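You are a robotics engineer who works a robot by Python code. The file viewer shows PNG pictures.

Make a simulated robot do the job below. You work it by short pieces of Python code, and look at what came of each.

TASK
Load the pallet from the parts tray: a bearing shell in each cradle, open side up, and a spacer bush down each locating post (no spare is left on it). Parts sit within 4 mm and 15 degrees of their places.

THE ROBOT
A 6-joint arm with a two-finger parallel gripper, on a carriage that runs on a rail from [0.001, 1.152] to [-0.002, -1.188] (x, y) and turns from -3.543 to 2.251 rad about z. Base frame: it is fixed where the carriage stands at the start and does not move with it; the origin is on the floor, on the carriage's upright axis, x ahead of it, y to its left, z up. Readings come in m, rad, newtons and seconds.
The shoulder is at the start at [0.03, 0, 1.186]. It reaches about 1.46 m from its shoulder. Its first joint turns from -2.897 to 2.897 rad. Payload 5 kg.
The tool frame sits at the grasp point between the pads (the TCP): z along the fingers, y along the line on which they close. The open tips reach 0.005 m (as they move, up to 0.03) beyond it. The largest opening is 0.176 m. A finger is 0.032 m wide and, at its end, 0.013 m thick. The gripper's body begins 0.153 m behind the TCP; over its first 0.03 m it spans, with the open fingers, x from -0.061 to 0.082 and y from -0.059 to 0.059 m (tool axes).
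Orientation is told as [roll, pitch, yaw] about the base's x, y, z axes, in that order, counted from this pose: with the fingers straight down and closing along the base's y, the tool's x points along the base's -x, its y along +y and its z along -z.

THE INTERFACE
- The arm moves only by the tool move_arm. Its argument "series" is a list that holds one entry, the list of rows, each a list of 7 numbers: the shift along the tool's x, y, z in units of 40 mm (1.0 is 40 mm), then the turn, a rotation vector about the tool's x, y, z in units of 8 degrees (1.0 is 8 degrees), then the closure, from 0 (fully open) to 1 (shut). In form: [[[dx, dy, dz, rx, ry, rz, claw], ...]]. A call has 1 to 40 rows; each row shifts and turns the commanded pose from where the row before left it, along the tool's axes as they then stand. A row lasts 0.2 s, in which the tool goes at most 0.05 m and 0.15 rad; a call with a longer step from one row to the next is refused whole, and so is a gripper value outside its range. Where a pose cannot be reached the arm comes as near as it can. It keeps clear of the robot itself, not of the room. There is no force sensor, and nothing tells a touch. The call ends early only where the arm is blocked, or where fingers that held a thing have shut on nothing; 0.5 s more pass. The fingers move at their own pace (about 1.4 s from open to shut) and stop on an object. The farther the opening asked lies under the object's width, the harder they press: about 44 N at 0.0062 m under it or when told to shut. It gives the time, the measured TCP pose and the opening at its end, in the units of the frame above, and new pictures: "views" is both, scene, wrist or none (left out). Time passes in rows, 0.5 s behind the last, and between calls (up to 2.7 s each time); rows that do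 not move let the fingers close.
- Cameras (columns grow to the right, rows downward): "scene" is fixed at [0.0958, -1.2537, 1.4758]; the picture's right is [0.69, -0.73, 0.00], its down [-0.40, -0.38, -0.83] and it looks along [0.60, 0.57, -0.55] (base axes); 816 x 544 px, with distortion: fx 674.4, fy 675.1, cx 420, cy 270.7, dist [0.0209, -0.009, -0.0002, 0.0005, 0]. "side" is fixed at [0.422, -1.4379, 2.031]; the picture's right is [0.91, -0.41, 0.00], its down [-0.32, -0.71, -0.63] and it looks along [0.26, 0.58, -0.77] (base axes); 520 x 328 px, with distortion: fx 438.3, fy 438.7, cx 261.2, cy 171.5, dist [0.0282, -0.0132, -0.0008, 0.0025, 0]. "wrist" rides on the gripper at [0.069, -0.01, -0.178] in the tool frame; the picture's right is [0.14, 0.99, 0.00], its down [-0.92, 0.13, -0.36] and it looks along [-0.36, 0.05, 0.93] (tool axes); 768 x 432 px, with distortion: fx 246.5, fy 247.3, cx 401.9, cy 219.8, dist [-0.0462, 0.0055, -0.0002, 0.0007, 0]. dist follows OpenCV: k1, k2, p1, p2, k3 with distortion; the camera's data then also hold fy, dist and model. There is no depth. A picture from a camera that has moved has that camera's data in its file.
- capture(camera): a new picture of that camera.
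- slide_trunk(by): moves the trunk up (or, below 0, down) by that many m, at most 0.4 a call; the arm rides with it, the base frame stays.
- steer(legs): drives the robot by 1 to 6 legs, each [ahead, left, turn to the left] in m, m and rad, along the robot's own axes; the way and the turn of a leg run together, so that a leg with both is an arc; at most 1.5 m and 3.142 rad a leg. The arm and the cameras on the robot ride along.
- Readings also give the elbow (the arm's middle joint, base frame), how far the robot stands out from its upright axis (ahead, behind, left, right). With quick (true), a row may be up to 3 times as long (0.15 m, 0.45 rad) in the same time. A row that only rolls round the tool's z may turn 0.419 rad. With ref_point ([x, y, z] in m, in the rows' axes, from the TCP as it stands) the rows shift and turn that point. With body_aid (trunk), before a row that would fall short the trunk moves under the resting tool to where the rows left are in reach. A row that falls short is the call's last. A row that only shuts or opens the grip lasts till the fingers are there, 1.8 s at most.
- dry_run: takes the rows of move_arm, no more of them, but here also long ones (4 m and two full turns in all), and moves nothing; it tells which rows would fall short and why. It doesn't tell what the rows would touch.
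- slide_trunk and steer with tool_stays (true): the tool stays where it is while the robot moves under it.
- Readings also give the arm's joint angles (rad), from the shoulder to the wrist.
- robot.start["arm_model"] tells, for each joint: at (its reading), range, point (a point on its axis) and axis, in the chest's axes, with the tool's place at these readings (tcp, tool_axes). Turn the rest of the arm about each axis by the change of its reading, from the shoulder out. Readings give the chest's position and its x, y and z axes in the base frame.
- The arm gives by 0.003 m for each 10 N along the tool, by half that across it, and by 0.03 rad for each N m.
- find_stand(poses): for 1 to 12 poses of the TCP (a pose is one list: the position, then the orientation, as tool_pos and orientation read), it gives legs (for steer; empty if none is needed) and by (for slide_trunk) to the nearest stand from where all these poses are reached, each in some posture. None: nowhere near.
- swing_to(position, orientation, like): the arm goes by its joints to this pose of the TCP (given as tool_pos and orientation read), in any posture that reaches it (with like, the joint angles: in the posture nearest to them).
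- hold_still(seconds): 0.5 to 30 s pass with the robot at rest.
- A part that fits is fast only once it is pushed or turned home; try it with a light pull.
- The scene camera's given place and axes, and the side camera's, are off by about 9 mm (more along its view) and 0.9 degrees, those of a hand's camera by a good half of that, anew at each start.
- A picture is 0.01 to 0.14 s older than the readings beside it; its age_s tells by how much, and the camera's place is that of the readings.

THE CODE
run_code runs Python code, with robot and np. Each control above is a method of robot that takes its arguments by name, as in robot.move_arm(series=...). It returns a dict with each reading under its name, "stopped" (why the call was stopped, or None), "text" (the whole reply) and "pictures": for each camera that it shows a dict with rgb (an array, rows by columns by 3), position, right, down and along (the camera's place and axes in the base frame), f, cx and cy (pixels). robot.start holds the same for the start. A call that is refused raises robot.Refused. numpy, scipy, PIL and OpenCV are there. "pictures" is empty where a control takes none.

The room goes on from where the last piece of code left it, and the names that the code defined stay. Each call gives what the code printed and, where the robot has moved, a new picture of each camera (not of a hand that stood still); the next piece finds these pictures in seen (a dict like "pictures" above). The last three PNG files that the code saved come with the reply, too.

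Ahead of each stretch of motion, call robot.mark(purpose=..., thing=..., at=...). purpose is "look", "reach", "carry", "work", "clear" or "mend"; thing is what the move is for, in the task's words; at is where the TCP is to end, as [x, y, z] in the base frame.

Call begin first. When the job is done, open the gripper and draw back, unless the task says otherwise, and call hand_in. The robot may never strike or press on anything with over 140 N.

Request:
begin()

```text
The code runs in /workdir/runs/start0.
clock: 0.0
tool_pos: [0.1569, -0.7433, 1.0523]
orientation: [0.002, -0.001, 0.0]
finger_gap: 0.1759
joint angles: [1.401, 0.595, 0.0, 1.799, 0.0, 0.747, -1.401]
elbow: [0.0976, -0.3972, 1.6963]
trunk travel left (down, up): [-0.153, 0.197]
robot x, y, heading: [-0.0004, -0.0021, 0.0]
stands out: [0.247, 0.247, 1.382, 1.419]
chest position: [0.0007, 0.0012, 1.1856]
chest axes: [[1.0, 0.0, 0.0], [0.0, 1.0, 0.0], [0.0, 0.0, 1.0]]
at 0 s; pictures: scene, wrist, side
```

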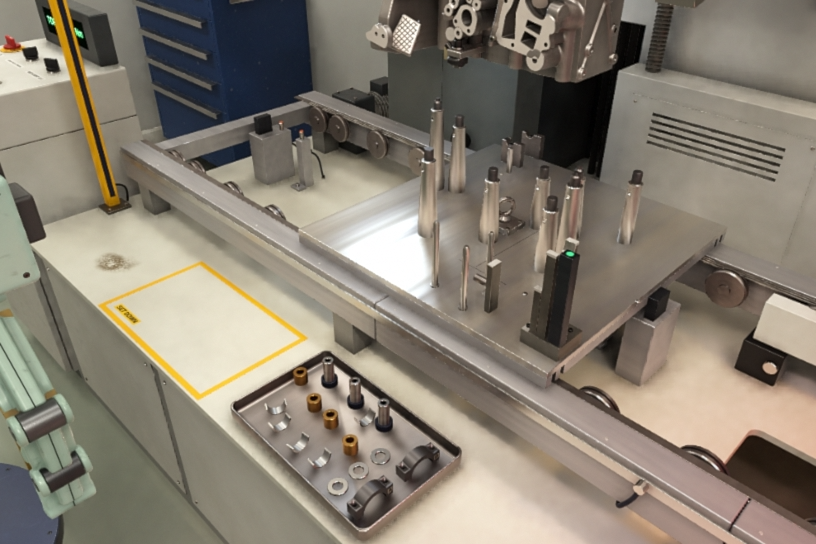

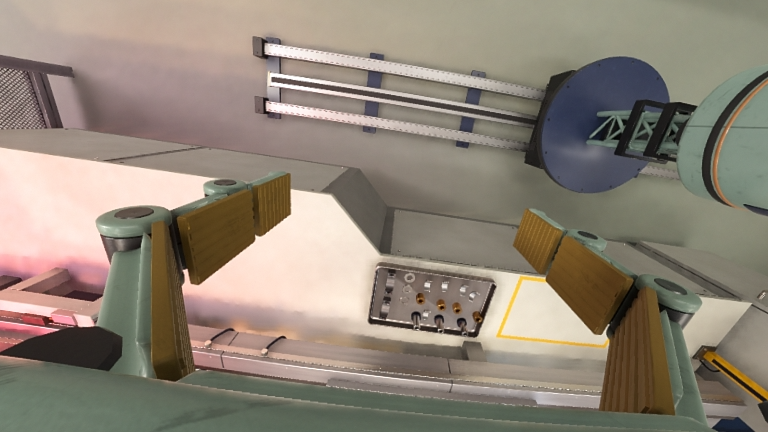

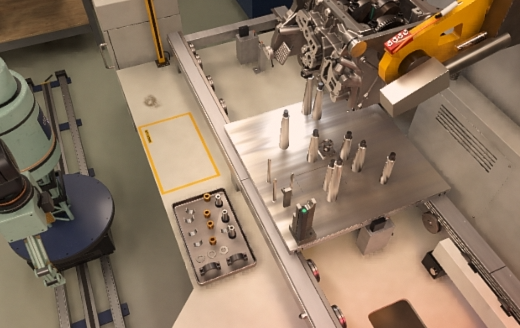

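```python
import cv2, json
from PIL import Image
s=robot.start
for k,v in s.items():
    if k not in('pictures',): print(k, v)
for c,p in s['pictures'].items():
    print(c,{k:(v if k!='rgb' else v.shape) for k,v in p.items()})
def crop(p,box,scale,name):
    im=Image.fromarray(p['rgb'] if isinstance(p,dict) else p).crop(box)
    im=im.resize((int(im.width*scale),int(im.height*scale)),Image.BICUBIC); im.save(name)
P=s['pictures']
crop(P['scene'],(220,340,480,544),5,'a.png')
crop(P['scene'],(400,80,660,380),4,'b.png')
crop(P['side'],(160,90,420,300),5,'c.png')
```

```text
stopped None
text clock: 0.0
tool_pos: [0.1569, -0.7433, 1.0523]
orientation: [0.002, -0.001, 0.0]
finger_gap: 0.1759
joint angles: [1.401, 0.595, 0.0, 1.799, 0.0, 0.747, -1.401]
elbow: [0.0976, -0.3972, 1.6963]
trunk travel left (down, up): [-0.153, 0.197]
robot x, y, heading: [-0.0004, -0.0021, 0.0]
stands out: [0.247, 0.247, 1.382, 1.419]
chest position: [0.0007, 0.0012, 1.1856]
chest axes: [[1.0, 0.0, 0.0], [0.0, 1.0, 0.0], [0.0, 0.0, 1.0]]
clock 0.0
tool_pos [0.1569, -0.7433, 1.0523]
orientation [0.002, -0.001, 0.0]
finger_gap 0.1759
joint angles [1.401, 0.595, 0.0, 1.799, 0.0, 0.747, -1.401]
elbow [0.0976, -0.3972, 1.6963]
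trunk travel left (down, up) [-0.153, 0.197]
robot x, y, heading [-0.0004, -0.0021, 0.0]
stands out [0.247, 0.247, 1.382, 1.419]
chest position [0.0007, 0.0012, 1.1856]
chest axes [[1.0, 0.0, 0.0], [0.0, 1.0, 0.0], [0.0, 0.0, 1.0]]
arm_model {'at': [1.4015, 0.59498, 0.0, 1.79874, 0.0, 0.74787, -1.4015], 'range': [[-2.86234, 2.86234], [-1.46608, 2.05949], [0.0, 0.0], [0.03491, 2.56563], [-2.86234, 2.86234], [-2.00713, 2.00713], [-3.00197, 3.00197]], 'point': [[0.03, 0.0, -0.178], [0.03, 0.0, 0.0], [0.0484, -0.1077, 0.1614], [0.0976, -0.3956, 0.5127], [0.1205, -0.5291, 0.433], [0.1571, -0.7435, 0.1985], [0.1571, -0.7435, 0.1285]], 'axis': [[0.0, 0.0, -1.0], [0.9857, 0.1685, 0.0], [0.0, 0.0, 0.0], [0.9857, 0.1685, 0.0], [0.1146, -0.6704, -0.7331], [0.9857, 0.1686, 0.0], [0.0, -0.0001, -1.0]], 'slides': [False, False, False, False, False, False, False], 'tcp': [0.1571, -0.7435, -0.1345], 'tool_axes': [[-1.0, -0.0001, 0.0], [-0.0001, 1.0, -0.0001], [0.0, -0.0001, -1.0]]}
scene {'position': array([ 0.0958, -1.2537,  1.4758]), 'right': array([ 0.6872, -0.7264,  0.    ]), 'down': array([-0.4031, -0.3813, -0.8319]), 'along': array([ 0.6044,  0.5717, -0.5549]), 'f': 674.4, 'cx': 420.0, 'cy': 270.7, 'fy': 675.1, 'dist': array([ 0.0209, -0.009 , -0.0002,  0.0005,  0.    ]), 'model': 'radial', 'age_s': 0.057, 'rgb': (544, 816, 3)}
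wrist {'position': array([ 0.0873, -0.7516,  1.2293]), 'right': array([-1.388e-01,  9.903e-01, -3.000e-04]), 'down': array([0.9227, 0.1294, 0.3633]), 'along': array([ 0.3598,  0.0501, -0.9316]), 'f': 246.5, 'cx': 401.9, 'cy': 219.8, 'fy': 247.3, 'dist': array([-0.0462,  0.0055, -0.0002,  0.0007,  0.    ]), 'model': 'radial', 'age_s': 0.052, 'rgb': (432, 768, 3)}
side {'position': array([ 0.422 , -1.4379,  2.031 ]), 'right': array([ 0.913 , -0.4079,  0.    ]), 'down': array([-0.3159, -0.707 , -0.6327]), 'along': array([ 0.2581,  0.5777, -0.7744]), 'f': 438.3, 'cx': 261.2, 'cy': 171.5, 'fy': 438.7, 'dist': array([ 0.0282, -0.0132, -0.0008,  0.0025,  0.    ]), 'model': 'radial', 'age_s': 0.047, 'rgb': (328, 520, 3)}
at 0 s; pictures: a.png, b.png, c.png
```

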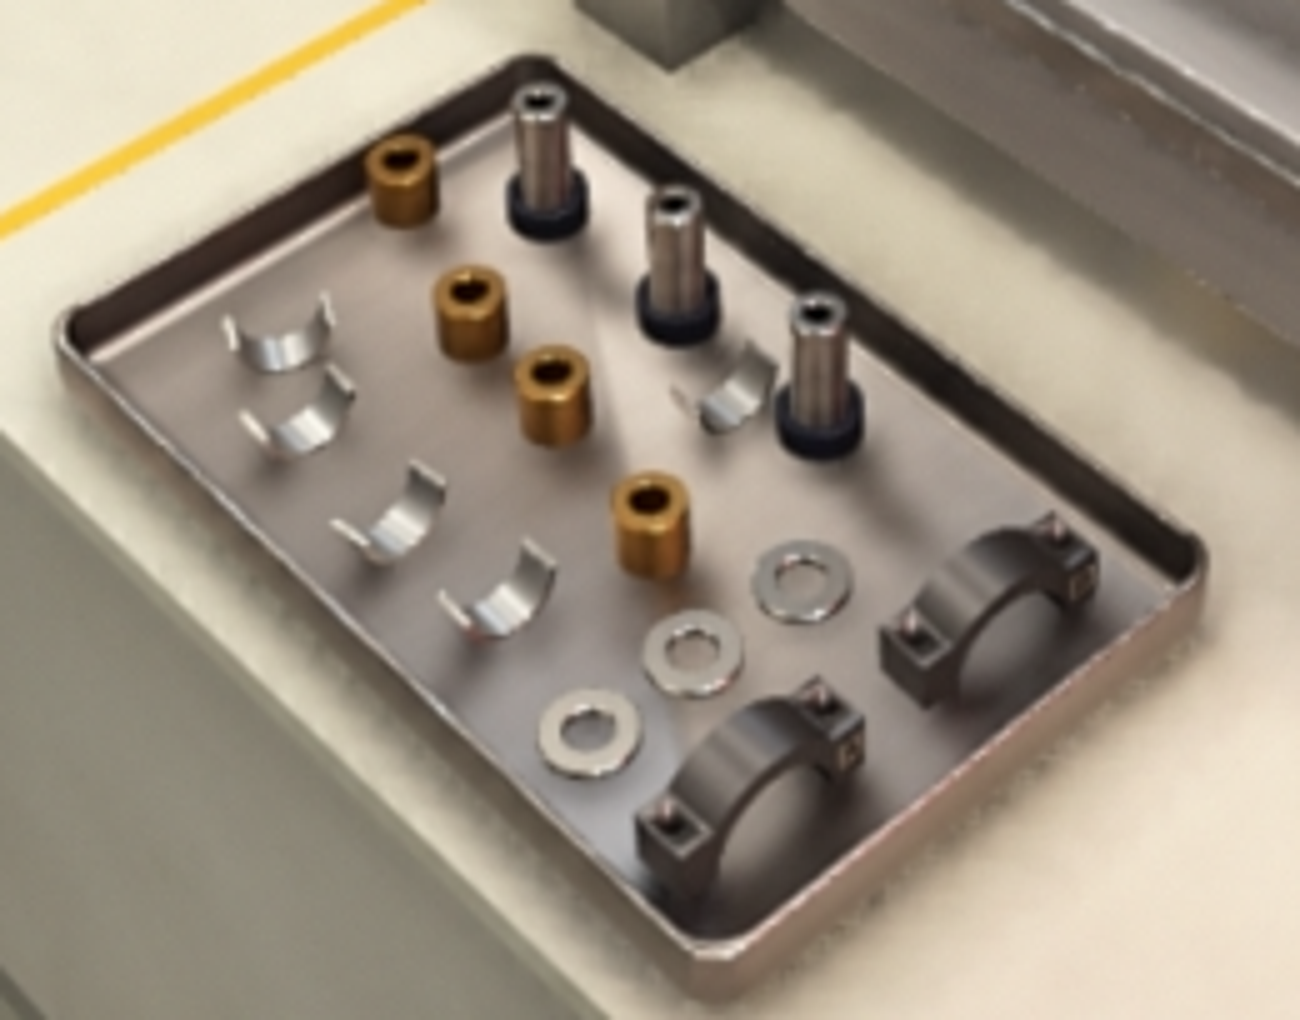

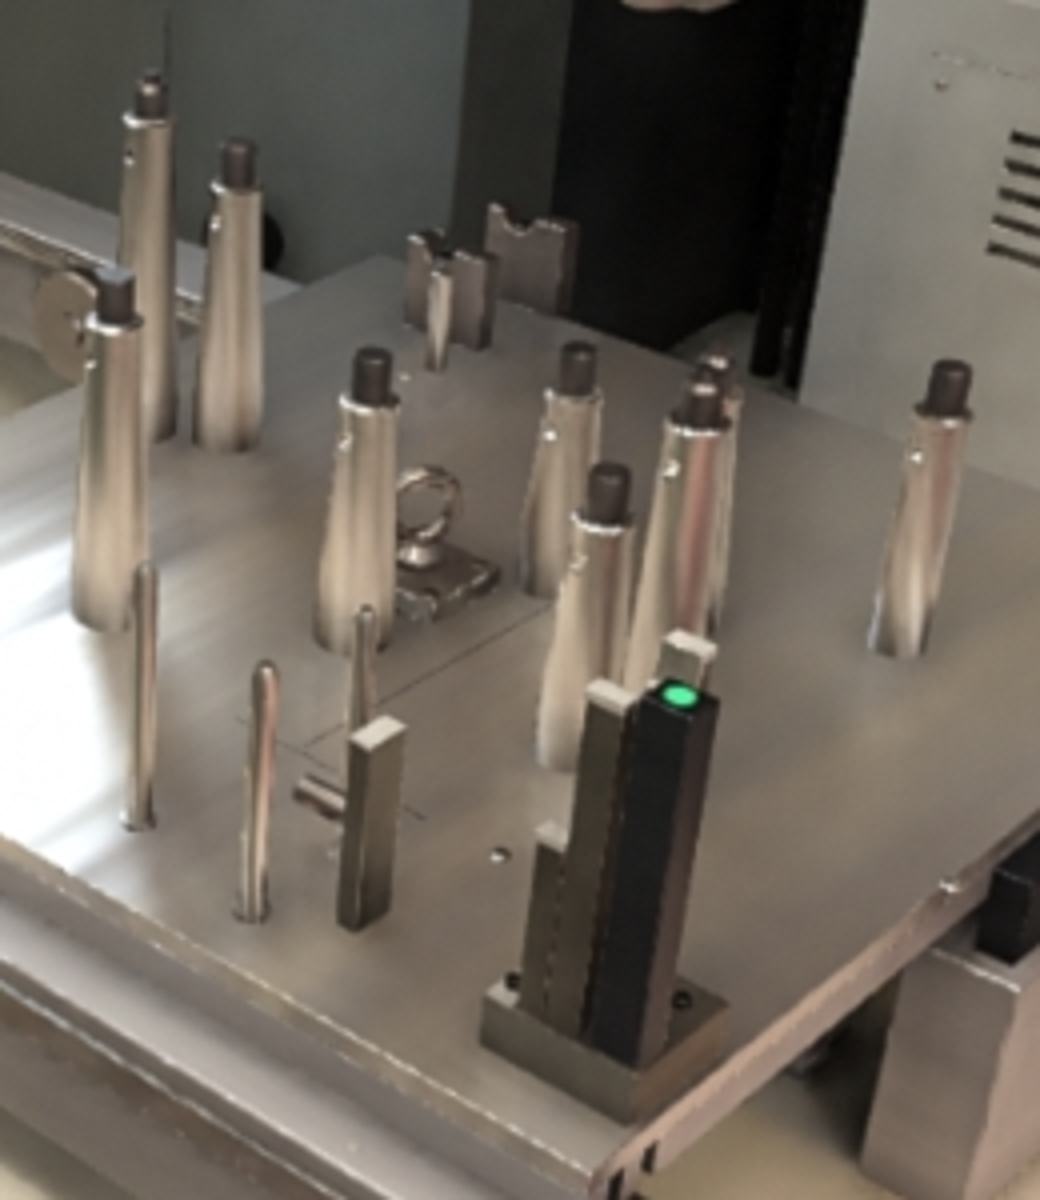

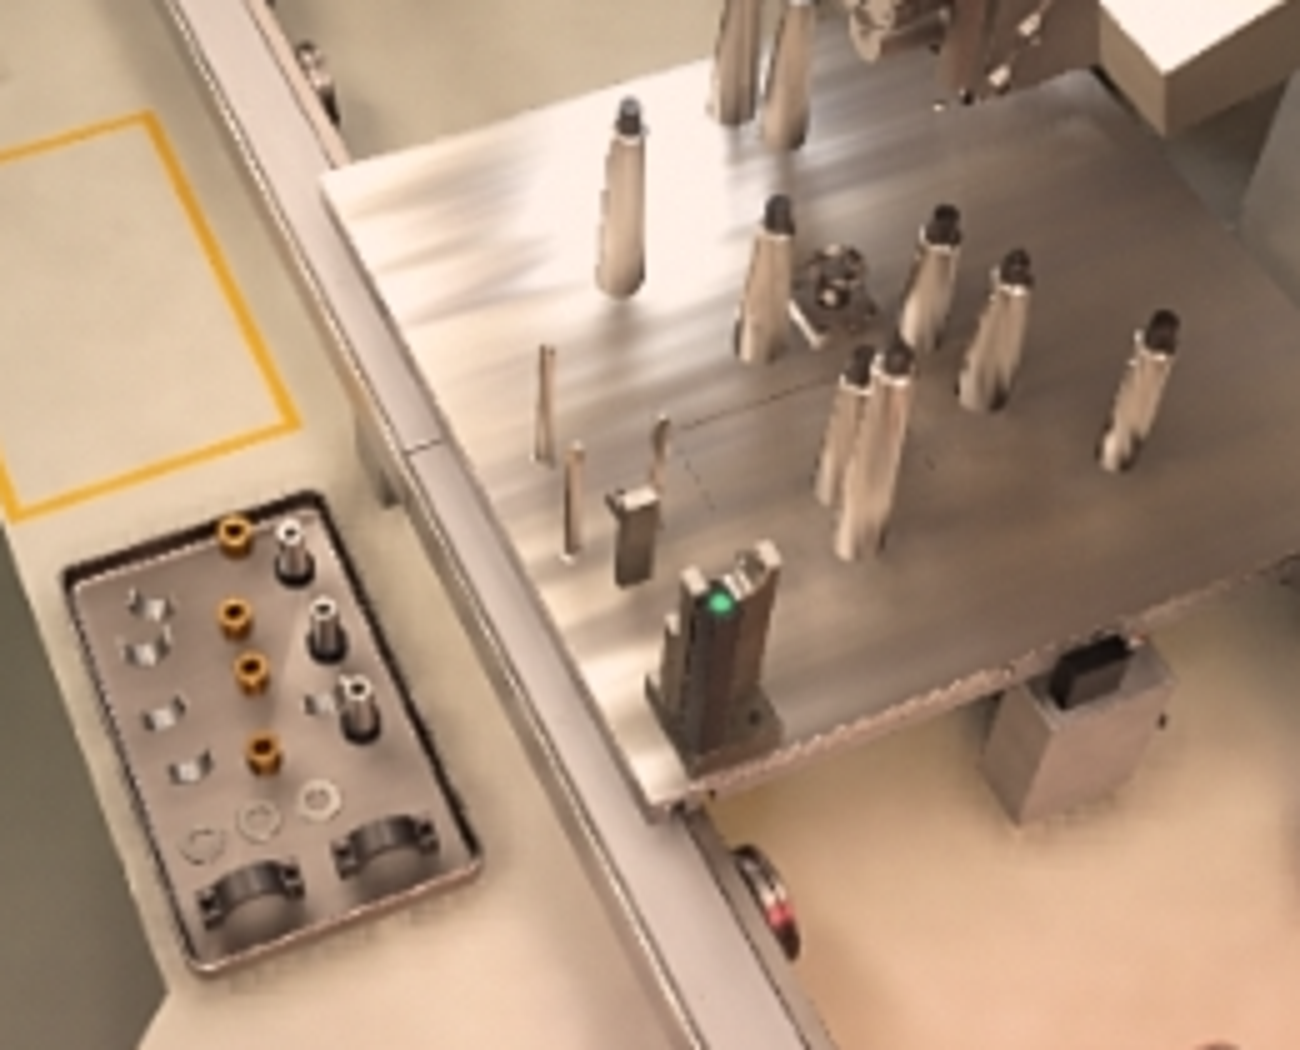

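```python
def crop(p,box,scale,name,grid=0):
    im=Image.fromarray(p['rgb'] if isinstance(p,dict) else p).crop(box)
    im=im.resize((int(im.width*scale),int(im.height*scale)),Image.LANCZOS); im.save(name)
crop(P['scene'],(480,115,570,190),12,'a.png')
crop(P['scene'],(340,0,700,200),3.5,'b.png')
crop(P['side'],(250,0,480,150),5.5,'c.png')
```

```text
at 0 s; pictures: a.png, b.png, c.png
```

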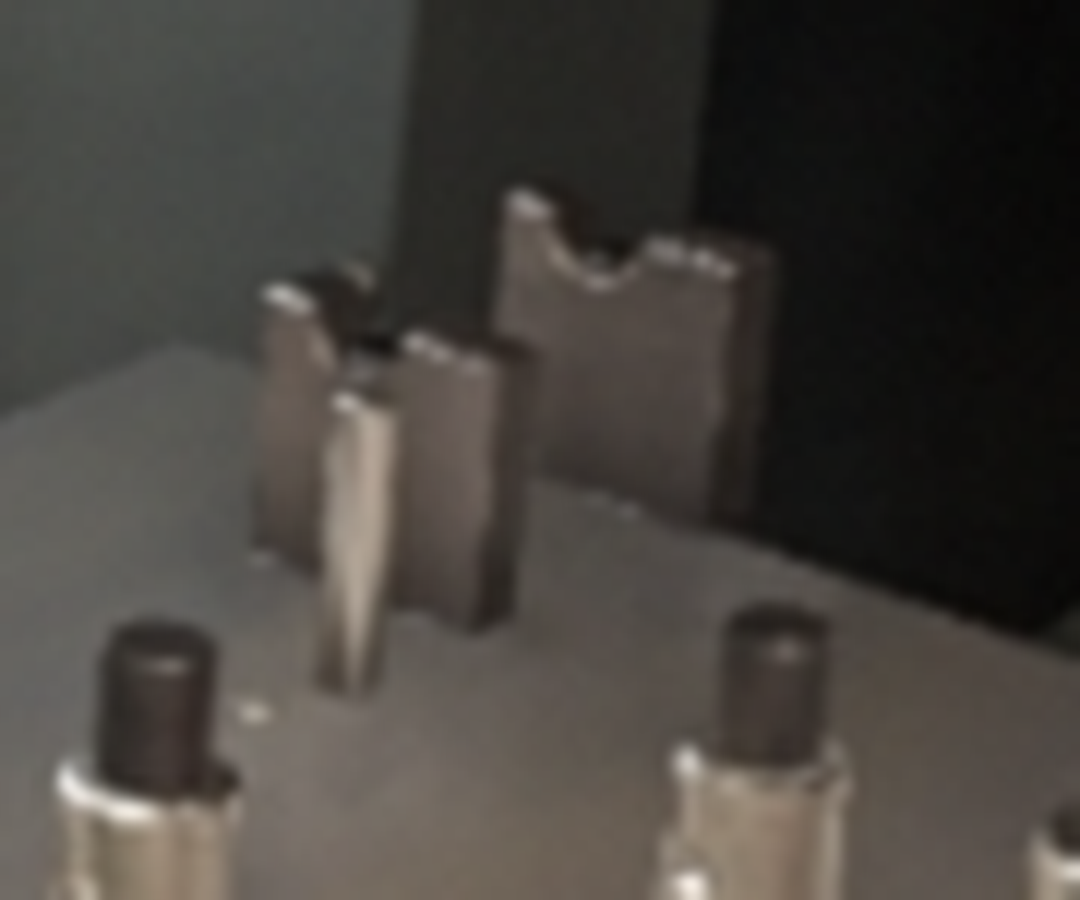

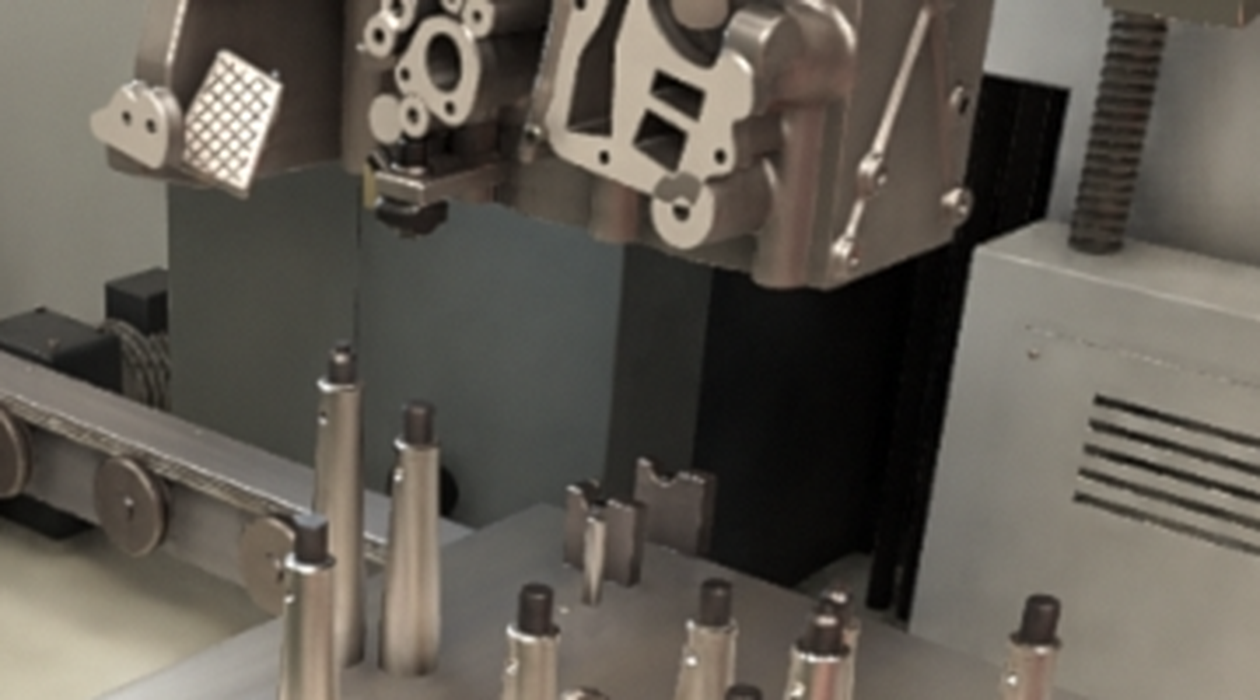

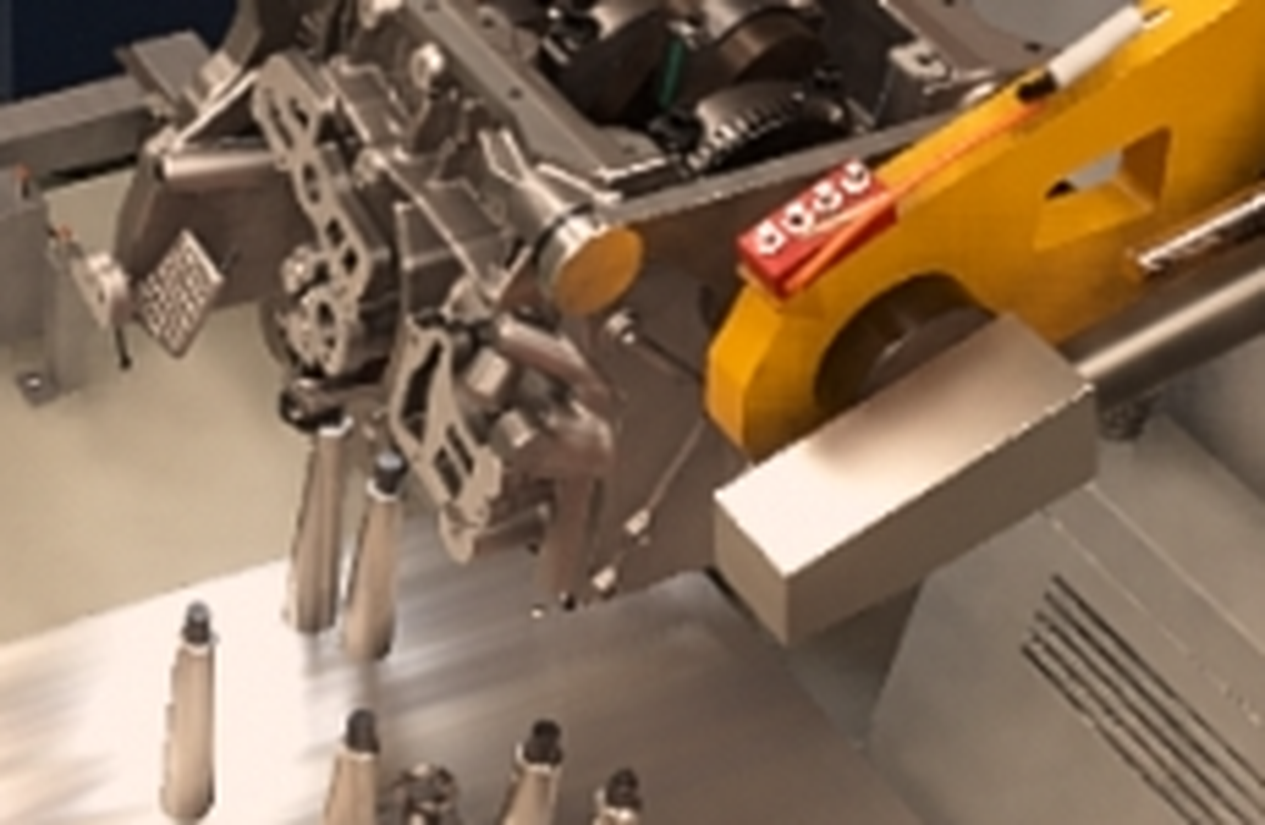

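```python
def Kd(c): return np.array([[c['f'],0,c['cx']],[0,c.get('fy',c['f']),c['cy']],[0,0,1.]]), np.array(c['dist'],float)
def Rc(c):
    R=np.array([c['right'],c['down'],c['along']],float).T
    u,_,vt=np.linalg.svd(R); return u@vt
def ray(c,uv):
    K,d=Kd(c)
    n=cv2.undistortPointsIter(np.array([[uv]],float),K,d,None,None,(3,50,1e-9))[0,0]
    v=Rc(c)@np.array([n[0],n[1],1]); return np.array(c['position'],float), v/np.linalg.norm(v)
def proj(c,X):
    K,d=Kd(c); X=np.atleast_2d(np.array(X,float))
    Y=(X-c['position'])@Rc(c)
    return cv2.projectPoints(Y,np.zeros(3),np.zeros(3),K,d)[0][:,0].squeeze()
def tri(*obs):
    A=np.zeros((3,3));b=np.zeros(3)
    for c,uv in obs:
        o,v=ray(c,uv);M=np.eye(3)-np.outer(v,v);A+=M;b+=M@o
    X=np.linalg.solve(A,b)
    return X,[np.round(proj(c,X)-uv,1) for c,uv in obs]
def onz(c,uv,z):
    o,v=ray(c,uv);return o+v*(z-o[2])/v[2]
np.set_printoptions(precision=4,suppress=True,linewidth=160)
A=lambda x,y:(220+x/5-.5,340+y/5-.5)
B=lambda x,y:(400+x/4-.5,80+y/4-.5)
C=lambda x,y:(160+x/5-.5,90+y/5-.5)
pts={'bush1':(A(400,157),C(234,532)),'bush2':(A(469,288),C(234,612)),'bush3':(A(551,369),C(252,667)),'bush4':(A(650,496),C(264,749)),
'w1':(A(802,577),C(319,798)),'w2':(A(692,650),C(259,820)),'w3':(A(589,729),C(203,845)),
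'pin1':(A(540,100),C(290,533)),'pin3':(A(818,312),C(356,690)),
'post1top':(B(146,564),C(547,346)),'post1bot':(B(139,822),C(544,460)),
'post2top':(B(265,662),C(577,443)),'post2bot':(B(252,912),C(570,556)),
'post3top':(B(366,606),C(663,416)),'green':(B(679,695),C(720,602)),'blk':(B(377,732),C(639,496)),
'palletcorner':(B(598,1170),C(652,805)),'tall1':(B(950,368),C(1163,318)),'tall2':(B(373,355),C(779,202)),'tall3':(B(115,272),C(629,104)),'tall4':(B(578,348),C(945,211)),
'pc2':((300,229),C(322,180))}
for k,(a,b) in pts.items():
    print(k,*tri((P['scene'],a),(P['side'],b)))
crop(P['scene'],(505,225,595,370),8,'a.png')
crop(P['side'],(260,165,325,255),13,'b.png')
crop(P['wrist'],(360,250,510,350),8,'c.png')
```

```text
bush1 [ 0.65   -0.3946  0.5841] [array([-3.8, -2.6]), array([1.5, 1.7])]
bush2 [ 0.6239 -0.4683  0.5825] [array([-4.2, -3. ]), array([1.5, 1.9])]
bush3 [ 0.6194 -0.5211  0.5806] [array([-4.2, -3.1]), array([1.5, 1.9])]
bush4 [ 0.6019 -0.5958  0.5844] [array([-4.2, -3.3]), array([1.4, 2. ])]
w1 [ 0.6282 -0.6411  0.5598] [array([-5.2, -4.5]), array([1.7, 2.7])]
w2 [ 0.5805 -0.6382  0.5594] [array([-4.7, -4. ]), array([1.5, 2.3])]
w3 [ 0.5353 -0.6386  0.5583] [array([-4.1, -3.5]), array([1.3, 2. ])]
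pin1 [ 0.6846 -0.4412  0.6203] [array([-4.2, -3. ]), array([1.6, 1.9])]
pin3 [ 0.6775 -0.6014  0.6237] [array([-4.8, -3.9]), array([1.7, 2.4])]
post1top [ 0.8429 -0.574   0.912 ] [array([-4.5, -3.2]), array([1.8, 2.2])]
post1bot [ 0.8469 -0.5666  0.7737] [array([-5. , -3.7]), array([1.9, 2.5])]
post2top [ 0.8289 -0.6521  0.9028] [array([-5. , -3.7]), array([1.9, 2.5])]
post2bot [ 0.8263 -0.6529  0.7775] [array([-4.8, -3.7]), array([1.7, 2.5])]
post3top [ 0.8891 -0.6567  0.9055] [array([-4.9, -3.7]), array([1.9, 2.5])]
green [ 0.83   -0.8399  0.9683] [array([-6.1, -4.7]), array([2. , 3.2])]
blk [ 0.8578 -0.6888  0.8723] [array([-5.4, -4.2]), array([2. , 2.8])]
palletcorner [ 0.7885 -0.856   0.7825] [array([-6.4, -5.6]), array([1.9, 3.6])]
tall1 [ 1.2179 -0.7395  0.931 ] [array([-6. , -4.5]), array([2.3, 3.5])]
tall2 [ 1.0376 -0.5393  0.9335] [array([-5. , -3.7]), array([2.1, 2.7])]
tall3 [ 0.9704 -0.4357  0.965 ] [array([-4.6, -3.3]), array([2. , 2.3])]
tall4 [ 1.1518 -0.5785  0.9117] [array([-5.2, -3.9]), array([2.2, 2.9])]
pc2 [ 0.804  -0.2294  0.7732] [array([-3.8, -2.4]), array([1.6, 1.6])]
at 0 s; pictures: a.png, b.png, c.png
```

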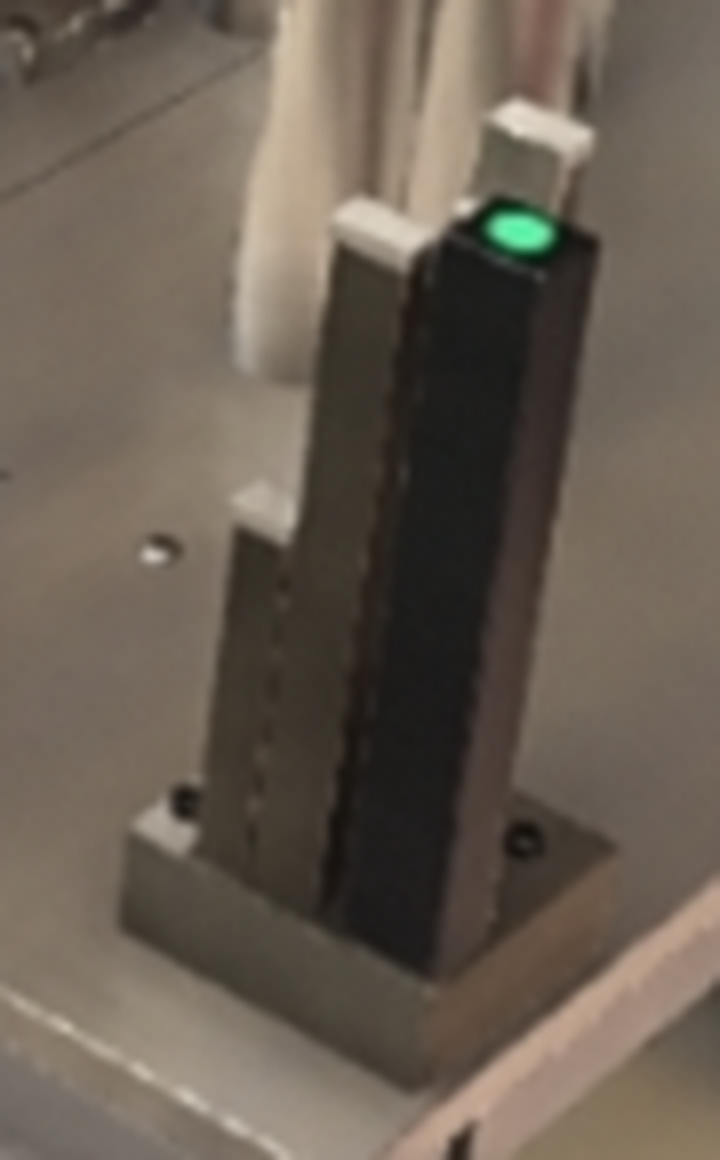

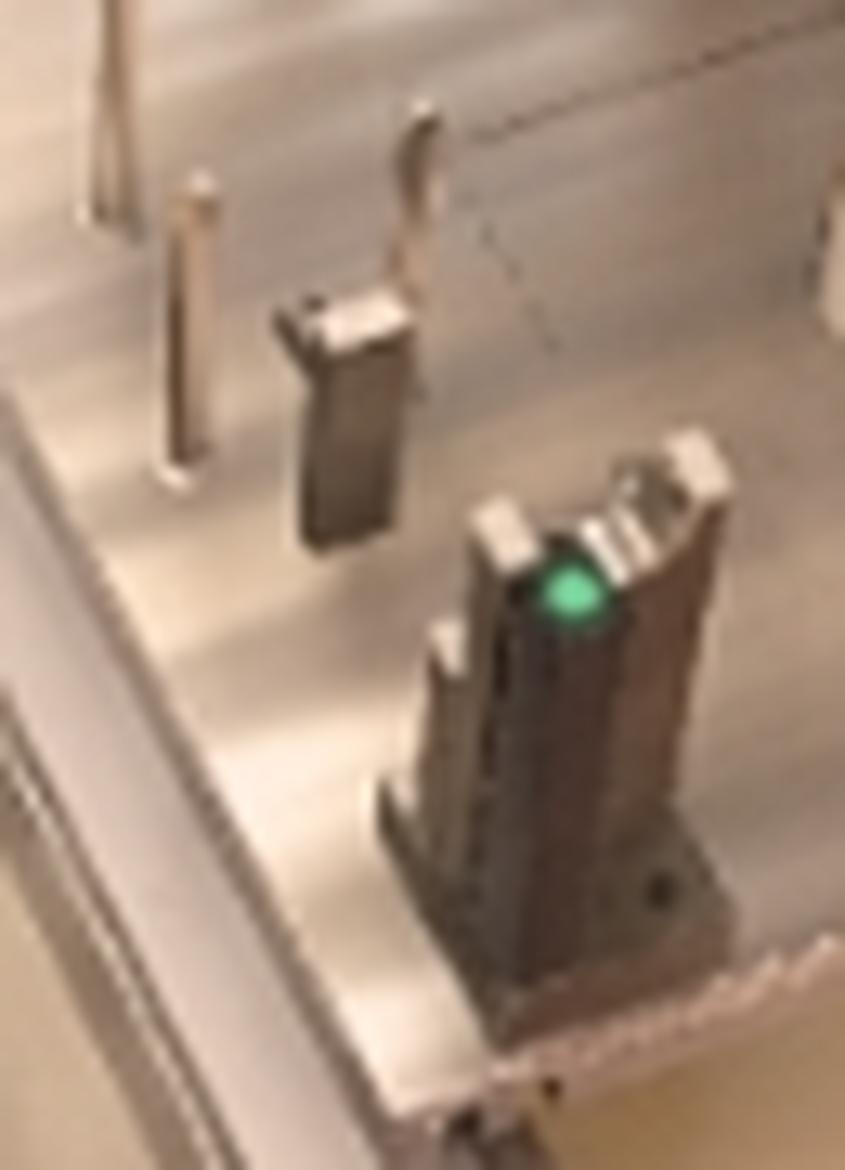

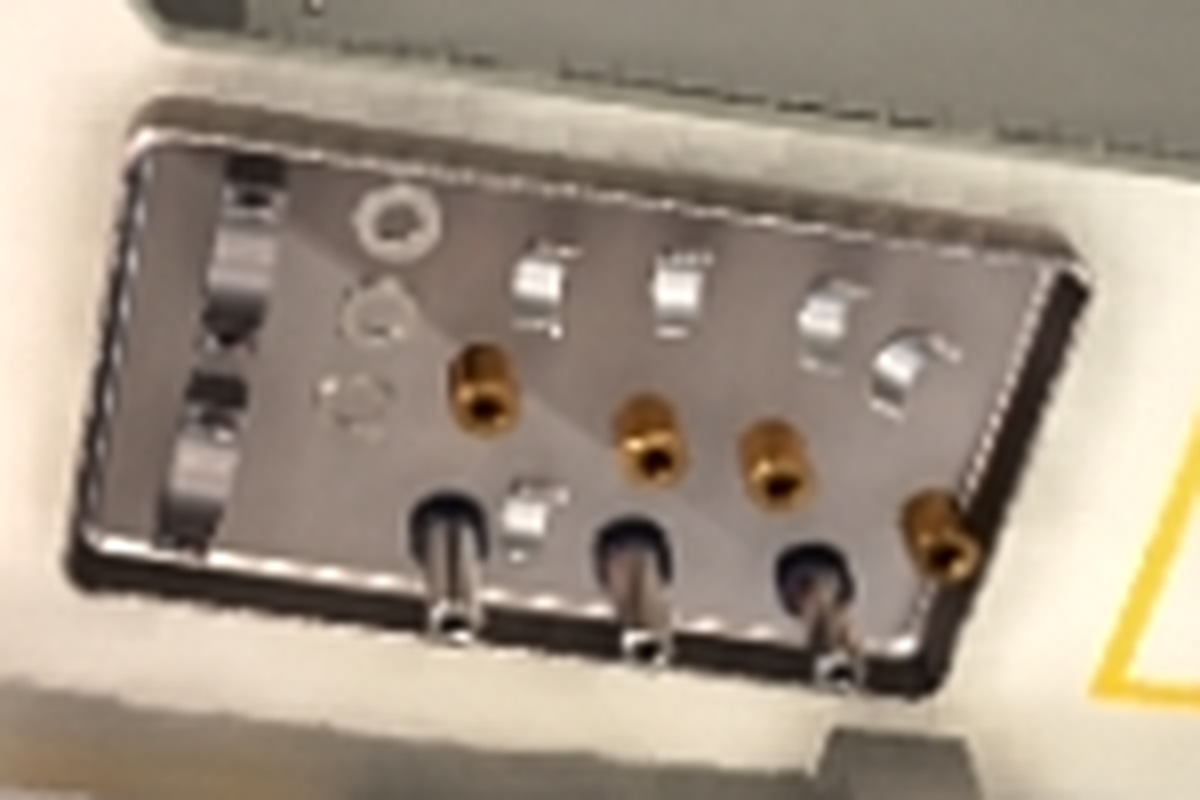

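```python
from scipy.spatial.transform import Rotation as Ro
from scipy.optimize import least_squares
W=lambda x,y:(360+x/8-.5,250+y/8-.5)
wp={'bush1':W(951,553),'bush2':W(781,485),'bush3':W(655,461),'bush4':W(485,408),'w1':W(355,402),'w2':W(378,314),'w3':W(397,221),'pin1':W(839,674),'pin3':W(455,628)}
pts['hatch']=((340+231/3.5-.5,121/3.5-.5),(250+178/5.5-.5,292/5.5-.5))
pts['ring']=((340+681/3.5-.5,211/3.5-.5),(250+457/5.5-.5,532/5.5-.5))
pts['ear']=((340+138/3.5-.5,122/3.5-.5),(250+103/5.5-.5,290/5.5-.5))
pts['y1']=((305.5,339),C(298,426)); wp['y1']=W(1093,697)
pts['y2']=((197,399),C(14,522))
pts['y3']=((202,262),C(149,111))
names=list(pts)
def adj(c,d):
    c2=dict(c); R=Ro.from_rotvec(d[3:]).as_matrix()@Rc(c)
    c2['position']=np.array(c['position'])+d[:3]; c2['right'],c2['down'],c2['along']=R.T; return c2
def res(x):
    cs=[adj(P[n],x[6*i:6*i+6]) for i,n in enumerate(['scene','side','wrist'])]
    X=x[18:].reshape(-1,3); r=[]
    for i,n in enumerate(names):
        r+=list((proj(cs[0],X[i])-pts[n][0])/.5)+list((proj(cs[1],X[i])-pts[n][1])/.5)
        if n in wp: r+=list((proj(cs[2],X[i])-wp[n])/.5)
    for i,sc in enumerate([1,1,.55]):
        r+=list(x[6*i:6*i+3]/(.006*sc))+list(x[6*i+3:6*i+6]/(.009*sc))
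    return np.array(r)
x0=np.r_[np.zeros(18),np.array([tri((P['scene'],pts[n][0]),(P['side'],pts[n][1]))[0] for n in names]).ravel()]
so=least_squares(res,x0,loss='soft_l1'); print(so.x[:18].reshape(3,6),so.cost)
for n,X in zip(names,so.x[18:].reshape(-1,3)): print(n,X)
SC=adj(P['scene'],so.x[:6]); SD=adj(P['side'],so.x[6:12])
F=lambda x,y:(480+x/12-.5,115+y/12-.5)
zp=so.x[18:].reshape(-1,3)[names.index('post1bot')][2]
for n,uv in dict(f1a=F(255,555),f1b=F(475,630),f1c=F(515,610),f2b=F(705,525),pin=F(345,690),corner=F(180,345)).items(): print(n,onz(SC,uv,zp))
```

```text
[[-0.0004  0.005  -0.0044  0.0073  0.0019  0.0055]
 [-0.0038 -0.0035  0.0024 -0.0068  0.0175 -0.0032]
 [ 0.0012 -0.0003  0.0004 -0.0013 -0.0007  0.0019]] 14.04738997287459
bush1 [ 0.6143 -0.4371  0.6317]
bush2 [ 0.5876 -0.5113  0.6343]
bush3 [ 0.5831 -0.5614  0.633 ]
bush4 [ 0.5678 -0.6298  0.6338]
w1 [ 0.5921 -0.6747  0.6104]
w2 [ 0.546  -0.673   0.6135]
w3 [ 0.5033 -0.6728  0.6136]
pin1 [ 0.6478 -0.4814  0.6649]
pin3 [ 0.6432 -0.6315  0.6645]
post1top [ 0.8106 -0.5962  0.9293]
post1bot [ 0.8108 -0.5927  0.7992]
post2top [ 0.7974 -0.6717  0.9198]
post2bot [ 0.7912 -0.6749  0.8025]
post3top [ 0.8566 -0.675   0.9212]
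green [ 0.8022 -0.8513  0.9791]
blk [ 0.8255 -0.7072  0.8896]
palletcorner [ 0.7567 -0.8701  0.8041]
tall1 [ 1.1823 -0.7521  0.9387]
tall2 [ 1.0023 -0.5603  0.9462]
tall3 [ 0.9363 -0.4607  0.9784]
tall4 [ 1.1141 -0.5974  0.9234]
pc2 [ 0.7666 -0.272   0.8041]
hatch [ 0.9522 -0.3911  1.1645]
ring [ 1.0007 -0.6309  1.1562]
ear [ 0.9096 -0.37    1.168 ]
y1 [ 0.7002 -0.3426  0.6052]
y2 [ 0.4595 -0.3312  0.6005]
y3 [0.7104 0.0667 0.6042]
f1a [ 1.3019 -0.3555  0.7992]
f1b [ 1.3032 -0.4087  0.7992]
f1c [ 1.3159 -0.4089  0.7992]
f2b [ 1.3742 -0.4126  0.7992]
pin [ 1.2643 -0.4068  0.7992]
corner [ 1.3747 -0.2787  0.7992]
at 0 s; pictures: none, as the robot has not moved
```

```python
R0=np.diag([-1.,1,-1])
def Rof(o): return Ro.from_euler('xyz',o).as_matrix()@R0
def oof(R): return Ro.from_matrix(R@R0).as_euler('xyz')
st={'p':np.array([0.1571+0.0,-0.7435,1.0520]),'R':Rof([0,0,0]),'c':0.0}
log=[]
def plan(wps,vmax=0.045,wmax=0.12,blend=0.04,nmin=2,ease=True):
    # wps: list of (pos,R,claw); rounded corners, eased speed
    ps=[st['p']]+[np.array(w[0],float) for w in wps]; Rs=[st['R']]+[w[1] for w in wps]; cs=[st['c']]+[w[2] for w in wps]
    L=[0]
    for i in range(len(wps)):
        L.append(L[-1]+max(np.linalg.norm(ps[i+1]-ps[i]),Ro.from_matrix(Rs[i].T@Rs[i+1]).magnitude()*vmax/wmax,1e-4))
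    L=np.array(L); ps=np.array(ps)
    from scipy.spatial.transform import Slerp
    sl=Slerp(L,Ro.from_matrix(np.array(Rs)))
    lin=lambda s:np.array([np.interp(s,L,ps[:,k]) for k in range(3)])
    def pos(s):
        for i in range(1,len(L)-1):
            b=min(blend,(L[i]-L[i-1])/2,(L[i+1]-L[i])/2)
            if abs(s-L[i])<b:
                t=(s-L[i]+b)/(2*b); return (1-t)**2*lin(L[i]-b)+2*t*(1-t)*ps[i]+t*t*lin(L[i]+b)
        return lin(s)
    n=max(nmin,int(np.ceil(L[-1]/vmax)))
    while True:
        w=np.array([min(1,(i+1)/2.5,(n-i)/2.5) if ease else 1 for i in range(n)],float); w=w/w.sum()*L[-1]
        if w.max()<=vmax*1.001: break
        n+=1
    S=np.minimum(np.cumsum(w),L[-1]); rows=[]; p,R=st['p'],st['R']
    for s in S:
        p2=pos(s);R2=sl(s).as_matrix()
        rows.append([float(v) for v in np.r_[R.T@(p2-p)/0.04,Ro.from_matrix(R.T@R2).as_rotvec()/np.radians(8),np.interp(s,L,cs)]]); p,R=p2,R2
    return rows,(p,R,cs[-1])
def rep(r):
    print('t',r['clock'],'pos',r['tool_pos'],'ori',r['orientation'],'gap',r['finger_gap'],'stopped',r['stopped'],'| cmd',st['p'],oof(st['R']))
def go(wps,views='both',**k):
    rows,(p,R,c)=plan(wps,**k)
    r=robot.move_arm(series=[rows],views=views)
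    st.update(p=p,R=R,c=c); log.append(r); rep(r)
    if r['stopped']: print(r['text'])
    return r
cl=lambda g:float(np.clip(1-g/0.176,0,1))
wps=[([0.56,-0.66,1.04],Rof([0,0,0]),cl(0.06))]
print(robot.dry_run(series=[plan(wps+[([0.74,-0.68,1.03],Rof([0,0,0]),cl(0.06))])[0]])['text'])
robot.mark(purpose='look',thing='parts tray and cradles',at=[0.56,-0.66,1.04])
r=go(wps)
crop(r['pictures']['wrist'],(0,0,768,432),2,'a.png')
```

```text
every row is in reach
t 2.6 pos [0.5608, -0.6584, 1.0389] ori [-0.001, 0.007, 0.005] gap 0.0596 stopped None | cmd [ 0.56 -0.66  1.04] [0. 0. 0.]
at 3 s; pictures: scene, wrist, side, a.png
```

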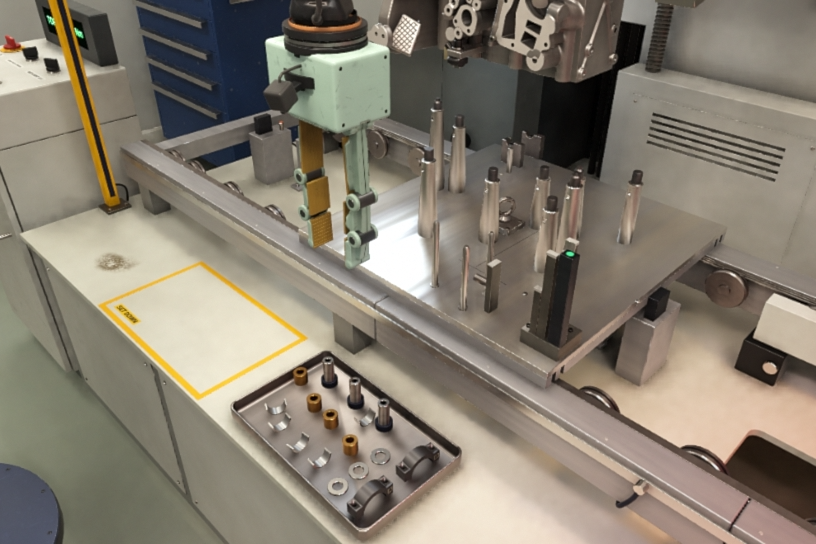

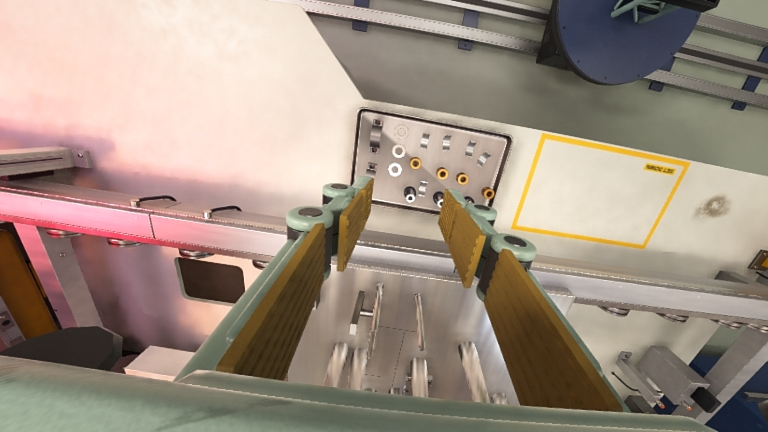

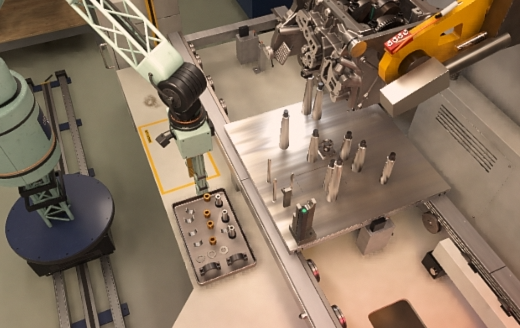

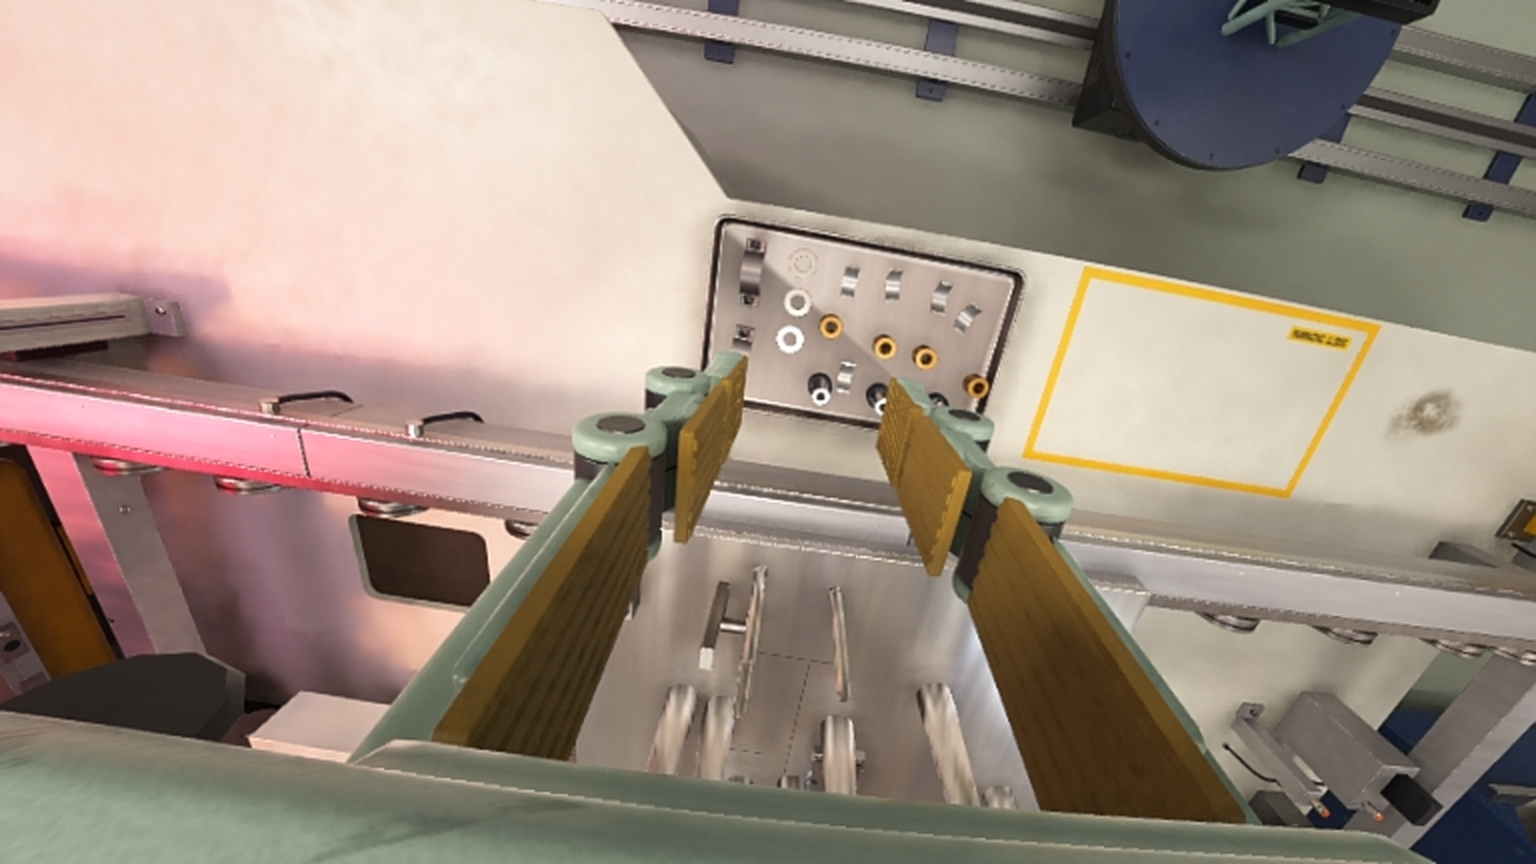

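```python
V=[dict(robot.start),r]
robot.mark(purpose='reach',thing='stand facing the tray and pallet',at=[0.56,-0.66,1.04])
r=robot.steer(legs=[[0,-0.55,0]],tool_stays=True); print(r['text'])
crop(r['pictures']['scene'],(250,20,420,290),5,'a.png')
```

```text
clock: 14.1
tool_pos: [0.5594, -0.6584, 1.04]
orientation: [0.0, -0.004, -0.001]
finger_gap: 0.0596
joint angles: [0.204, 0.387, 0.0, 2.281, 0.0, 0.471, -0.208]
elbow: [0.3105, -0.6077, 1.772]
trunk travel left (down, up): [-0.153, 0.197]
robot x, y, heading: [-0.0004, -0.5473, -0.006]
stands out: [0.624, 0.247, 1.928, 0.873]
chest position: [-0.001, -0.5455, 1.1863]
chest axes: [[1.0, -0.0053, 0.0002], [0.0053, 1.0, 0.0], [-0.0002, 0.0, 1.0]]
at 14 s; pictures: scene, wrist, side, a.png
```

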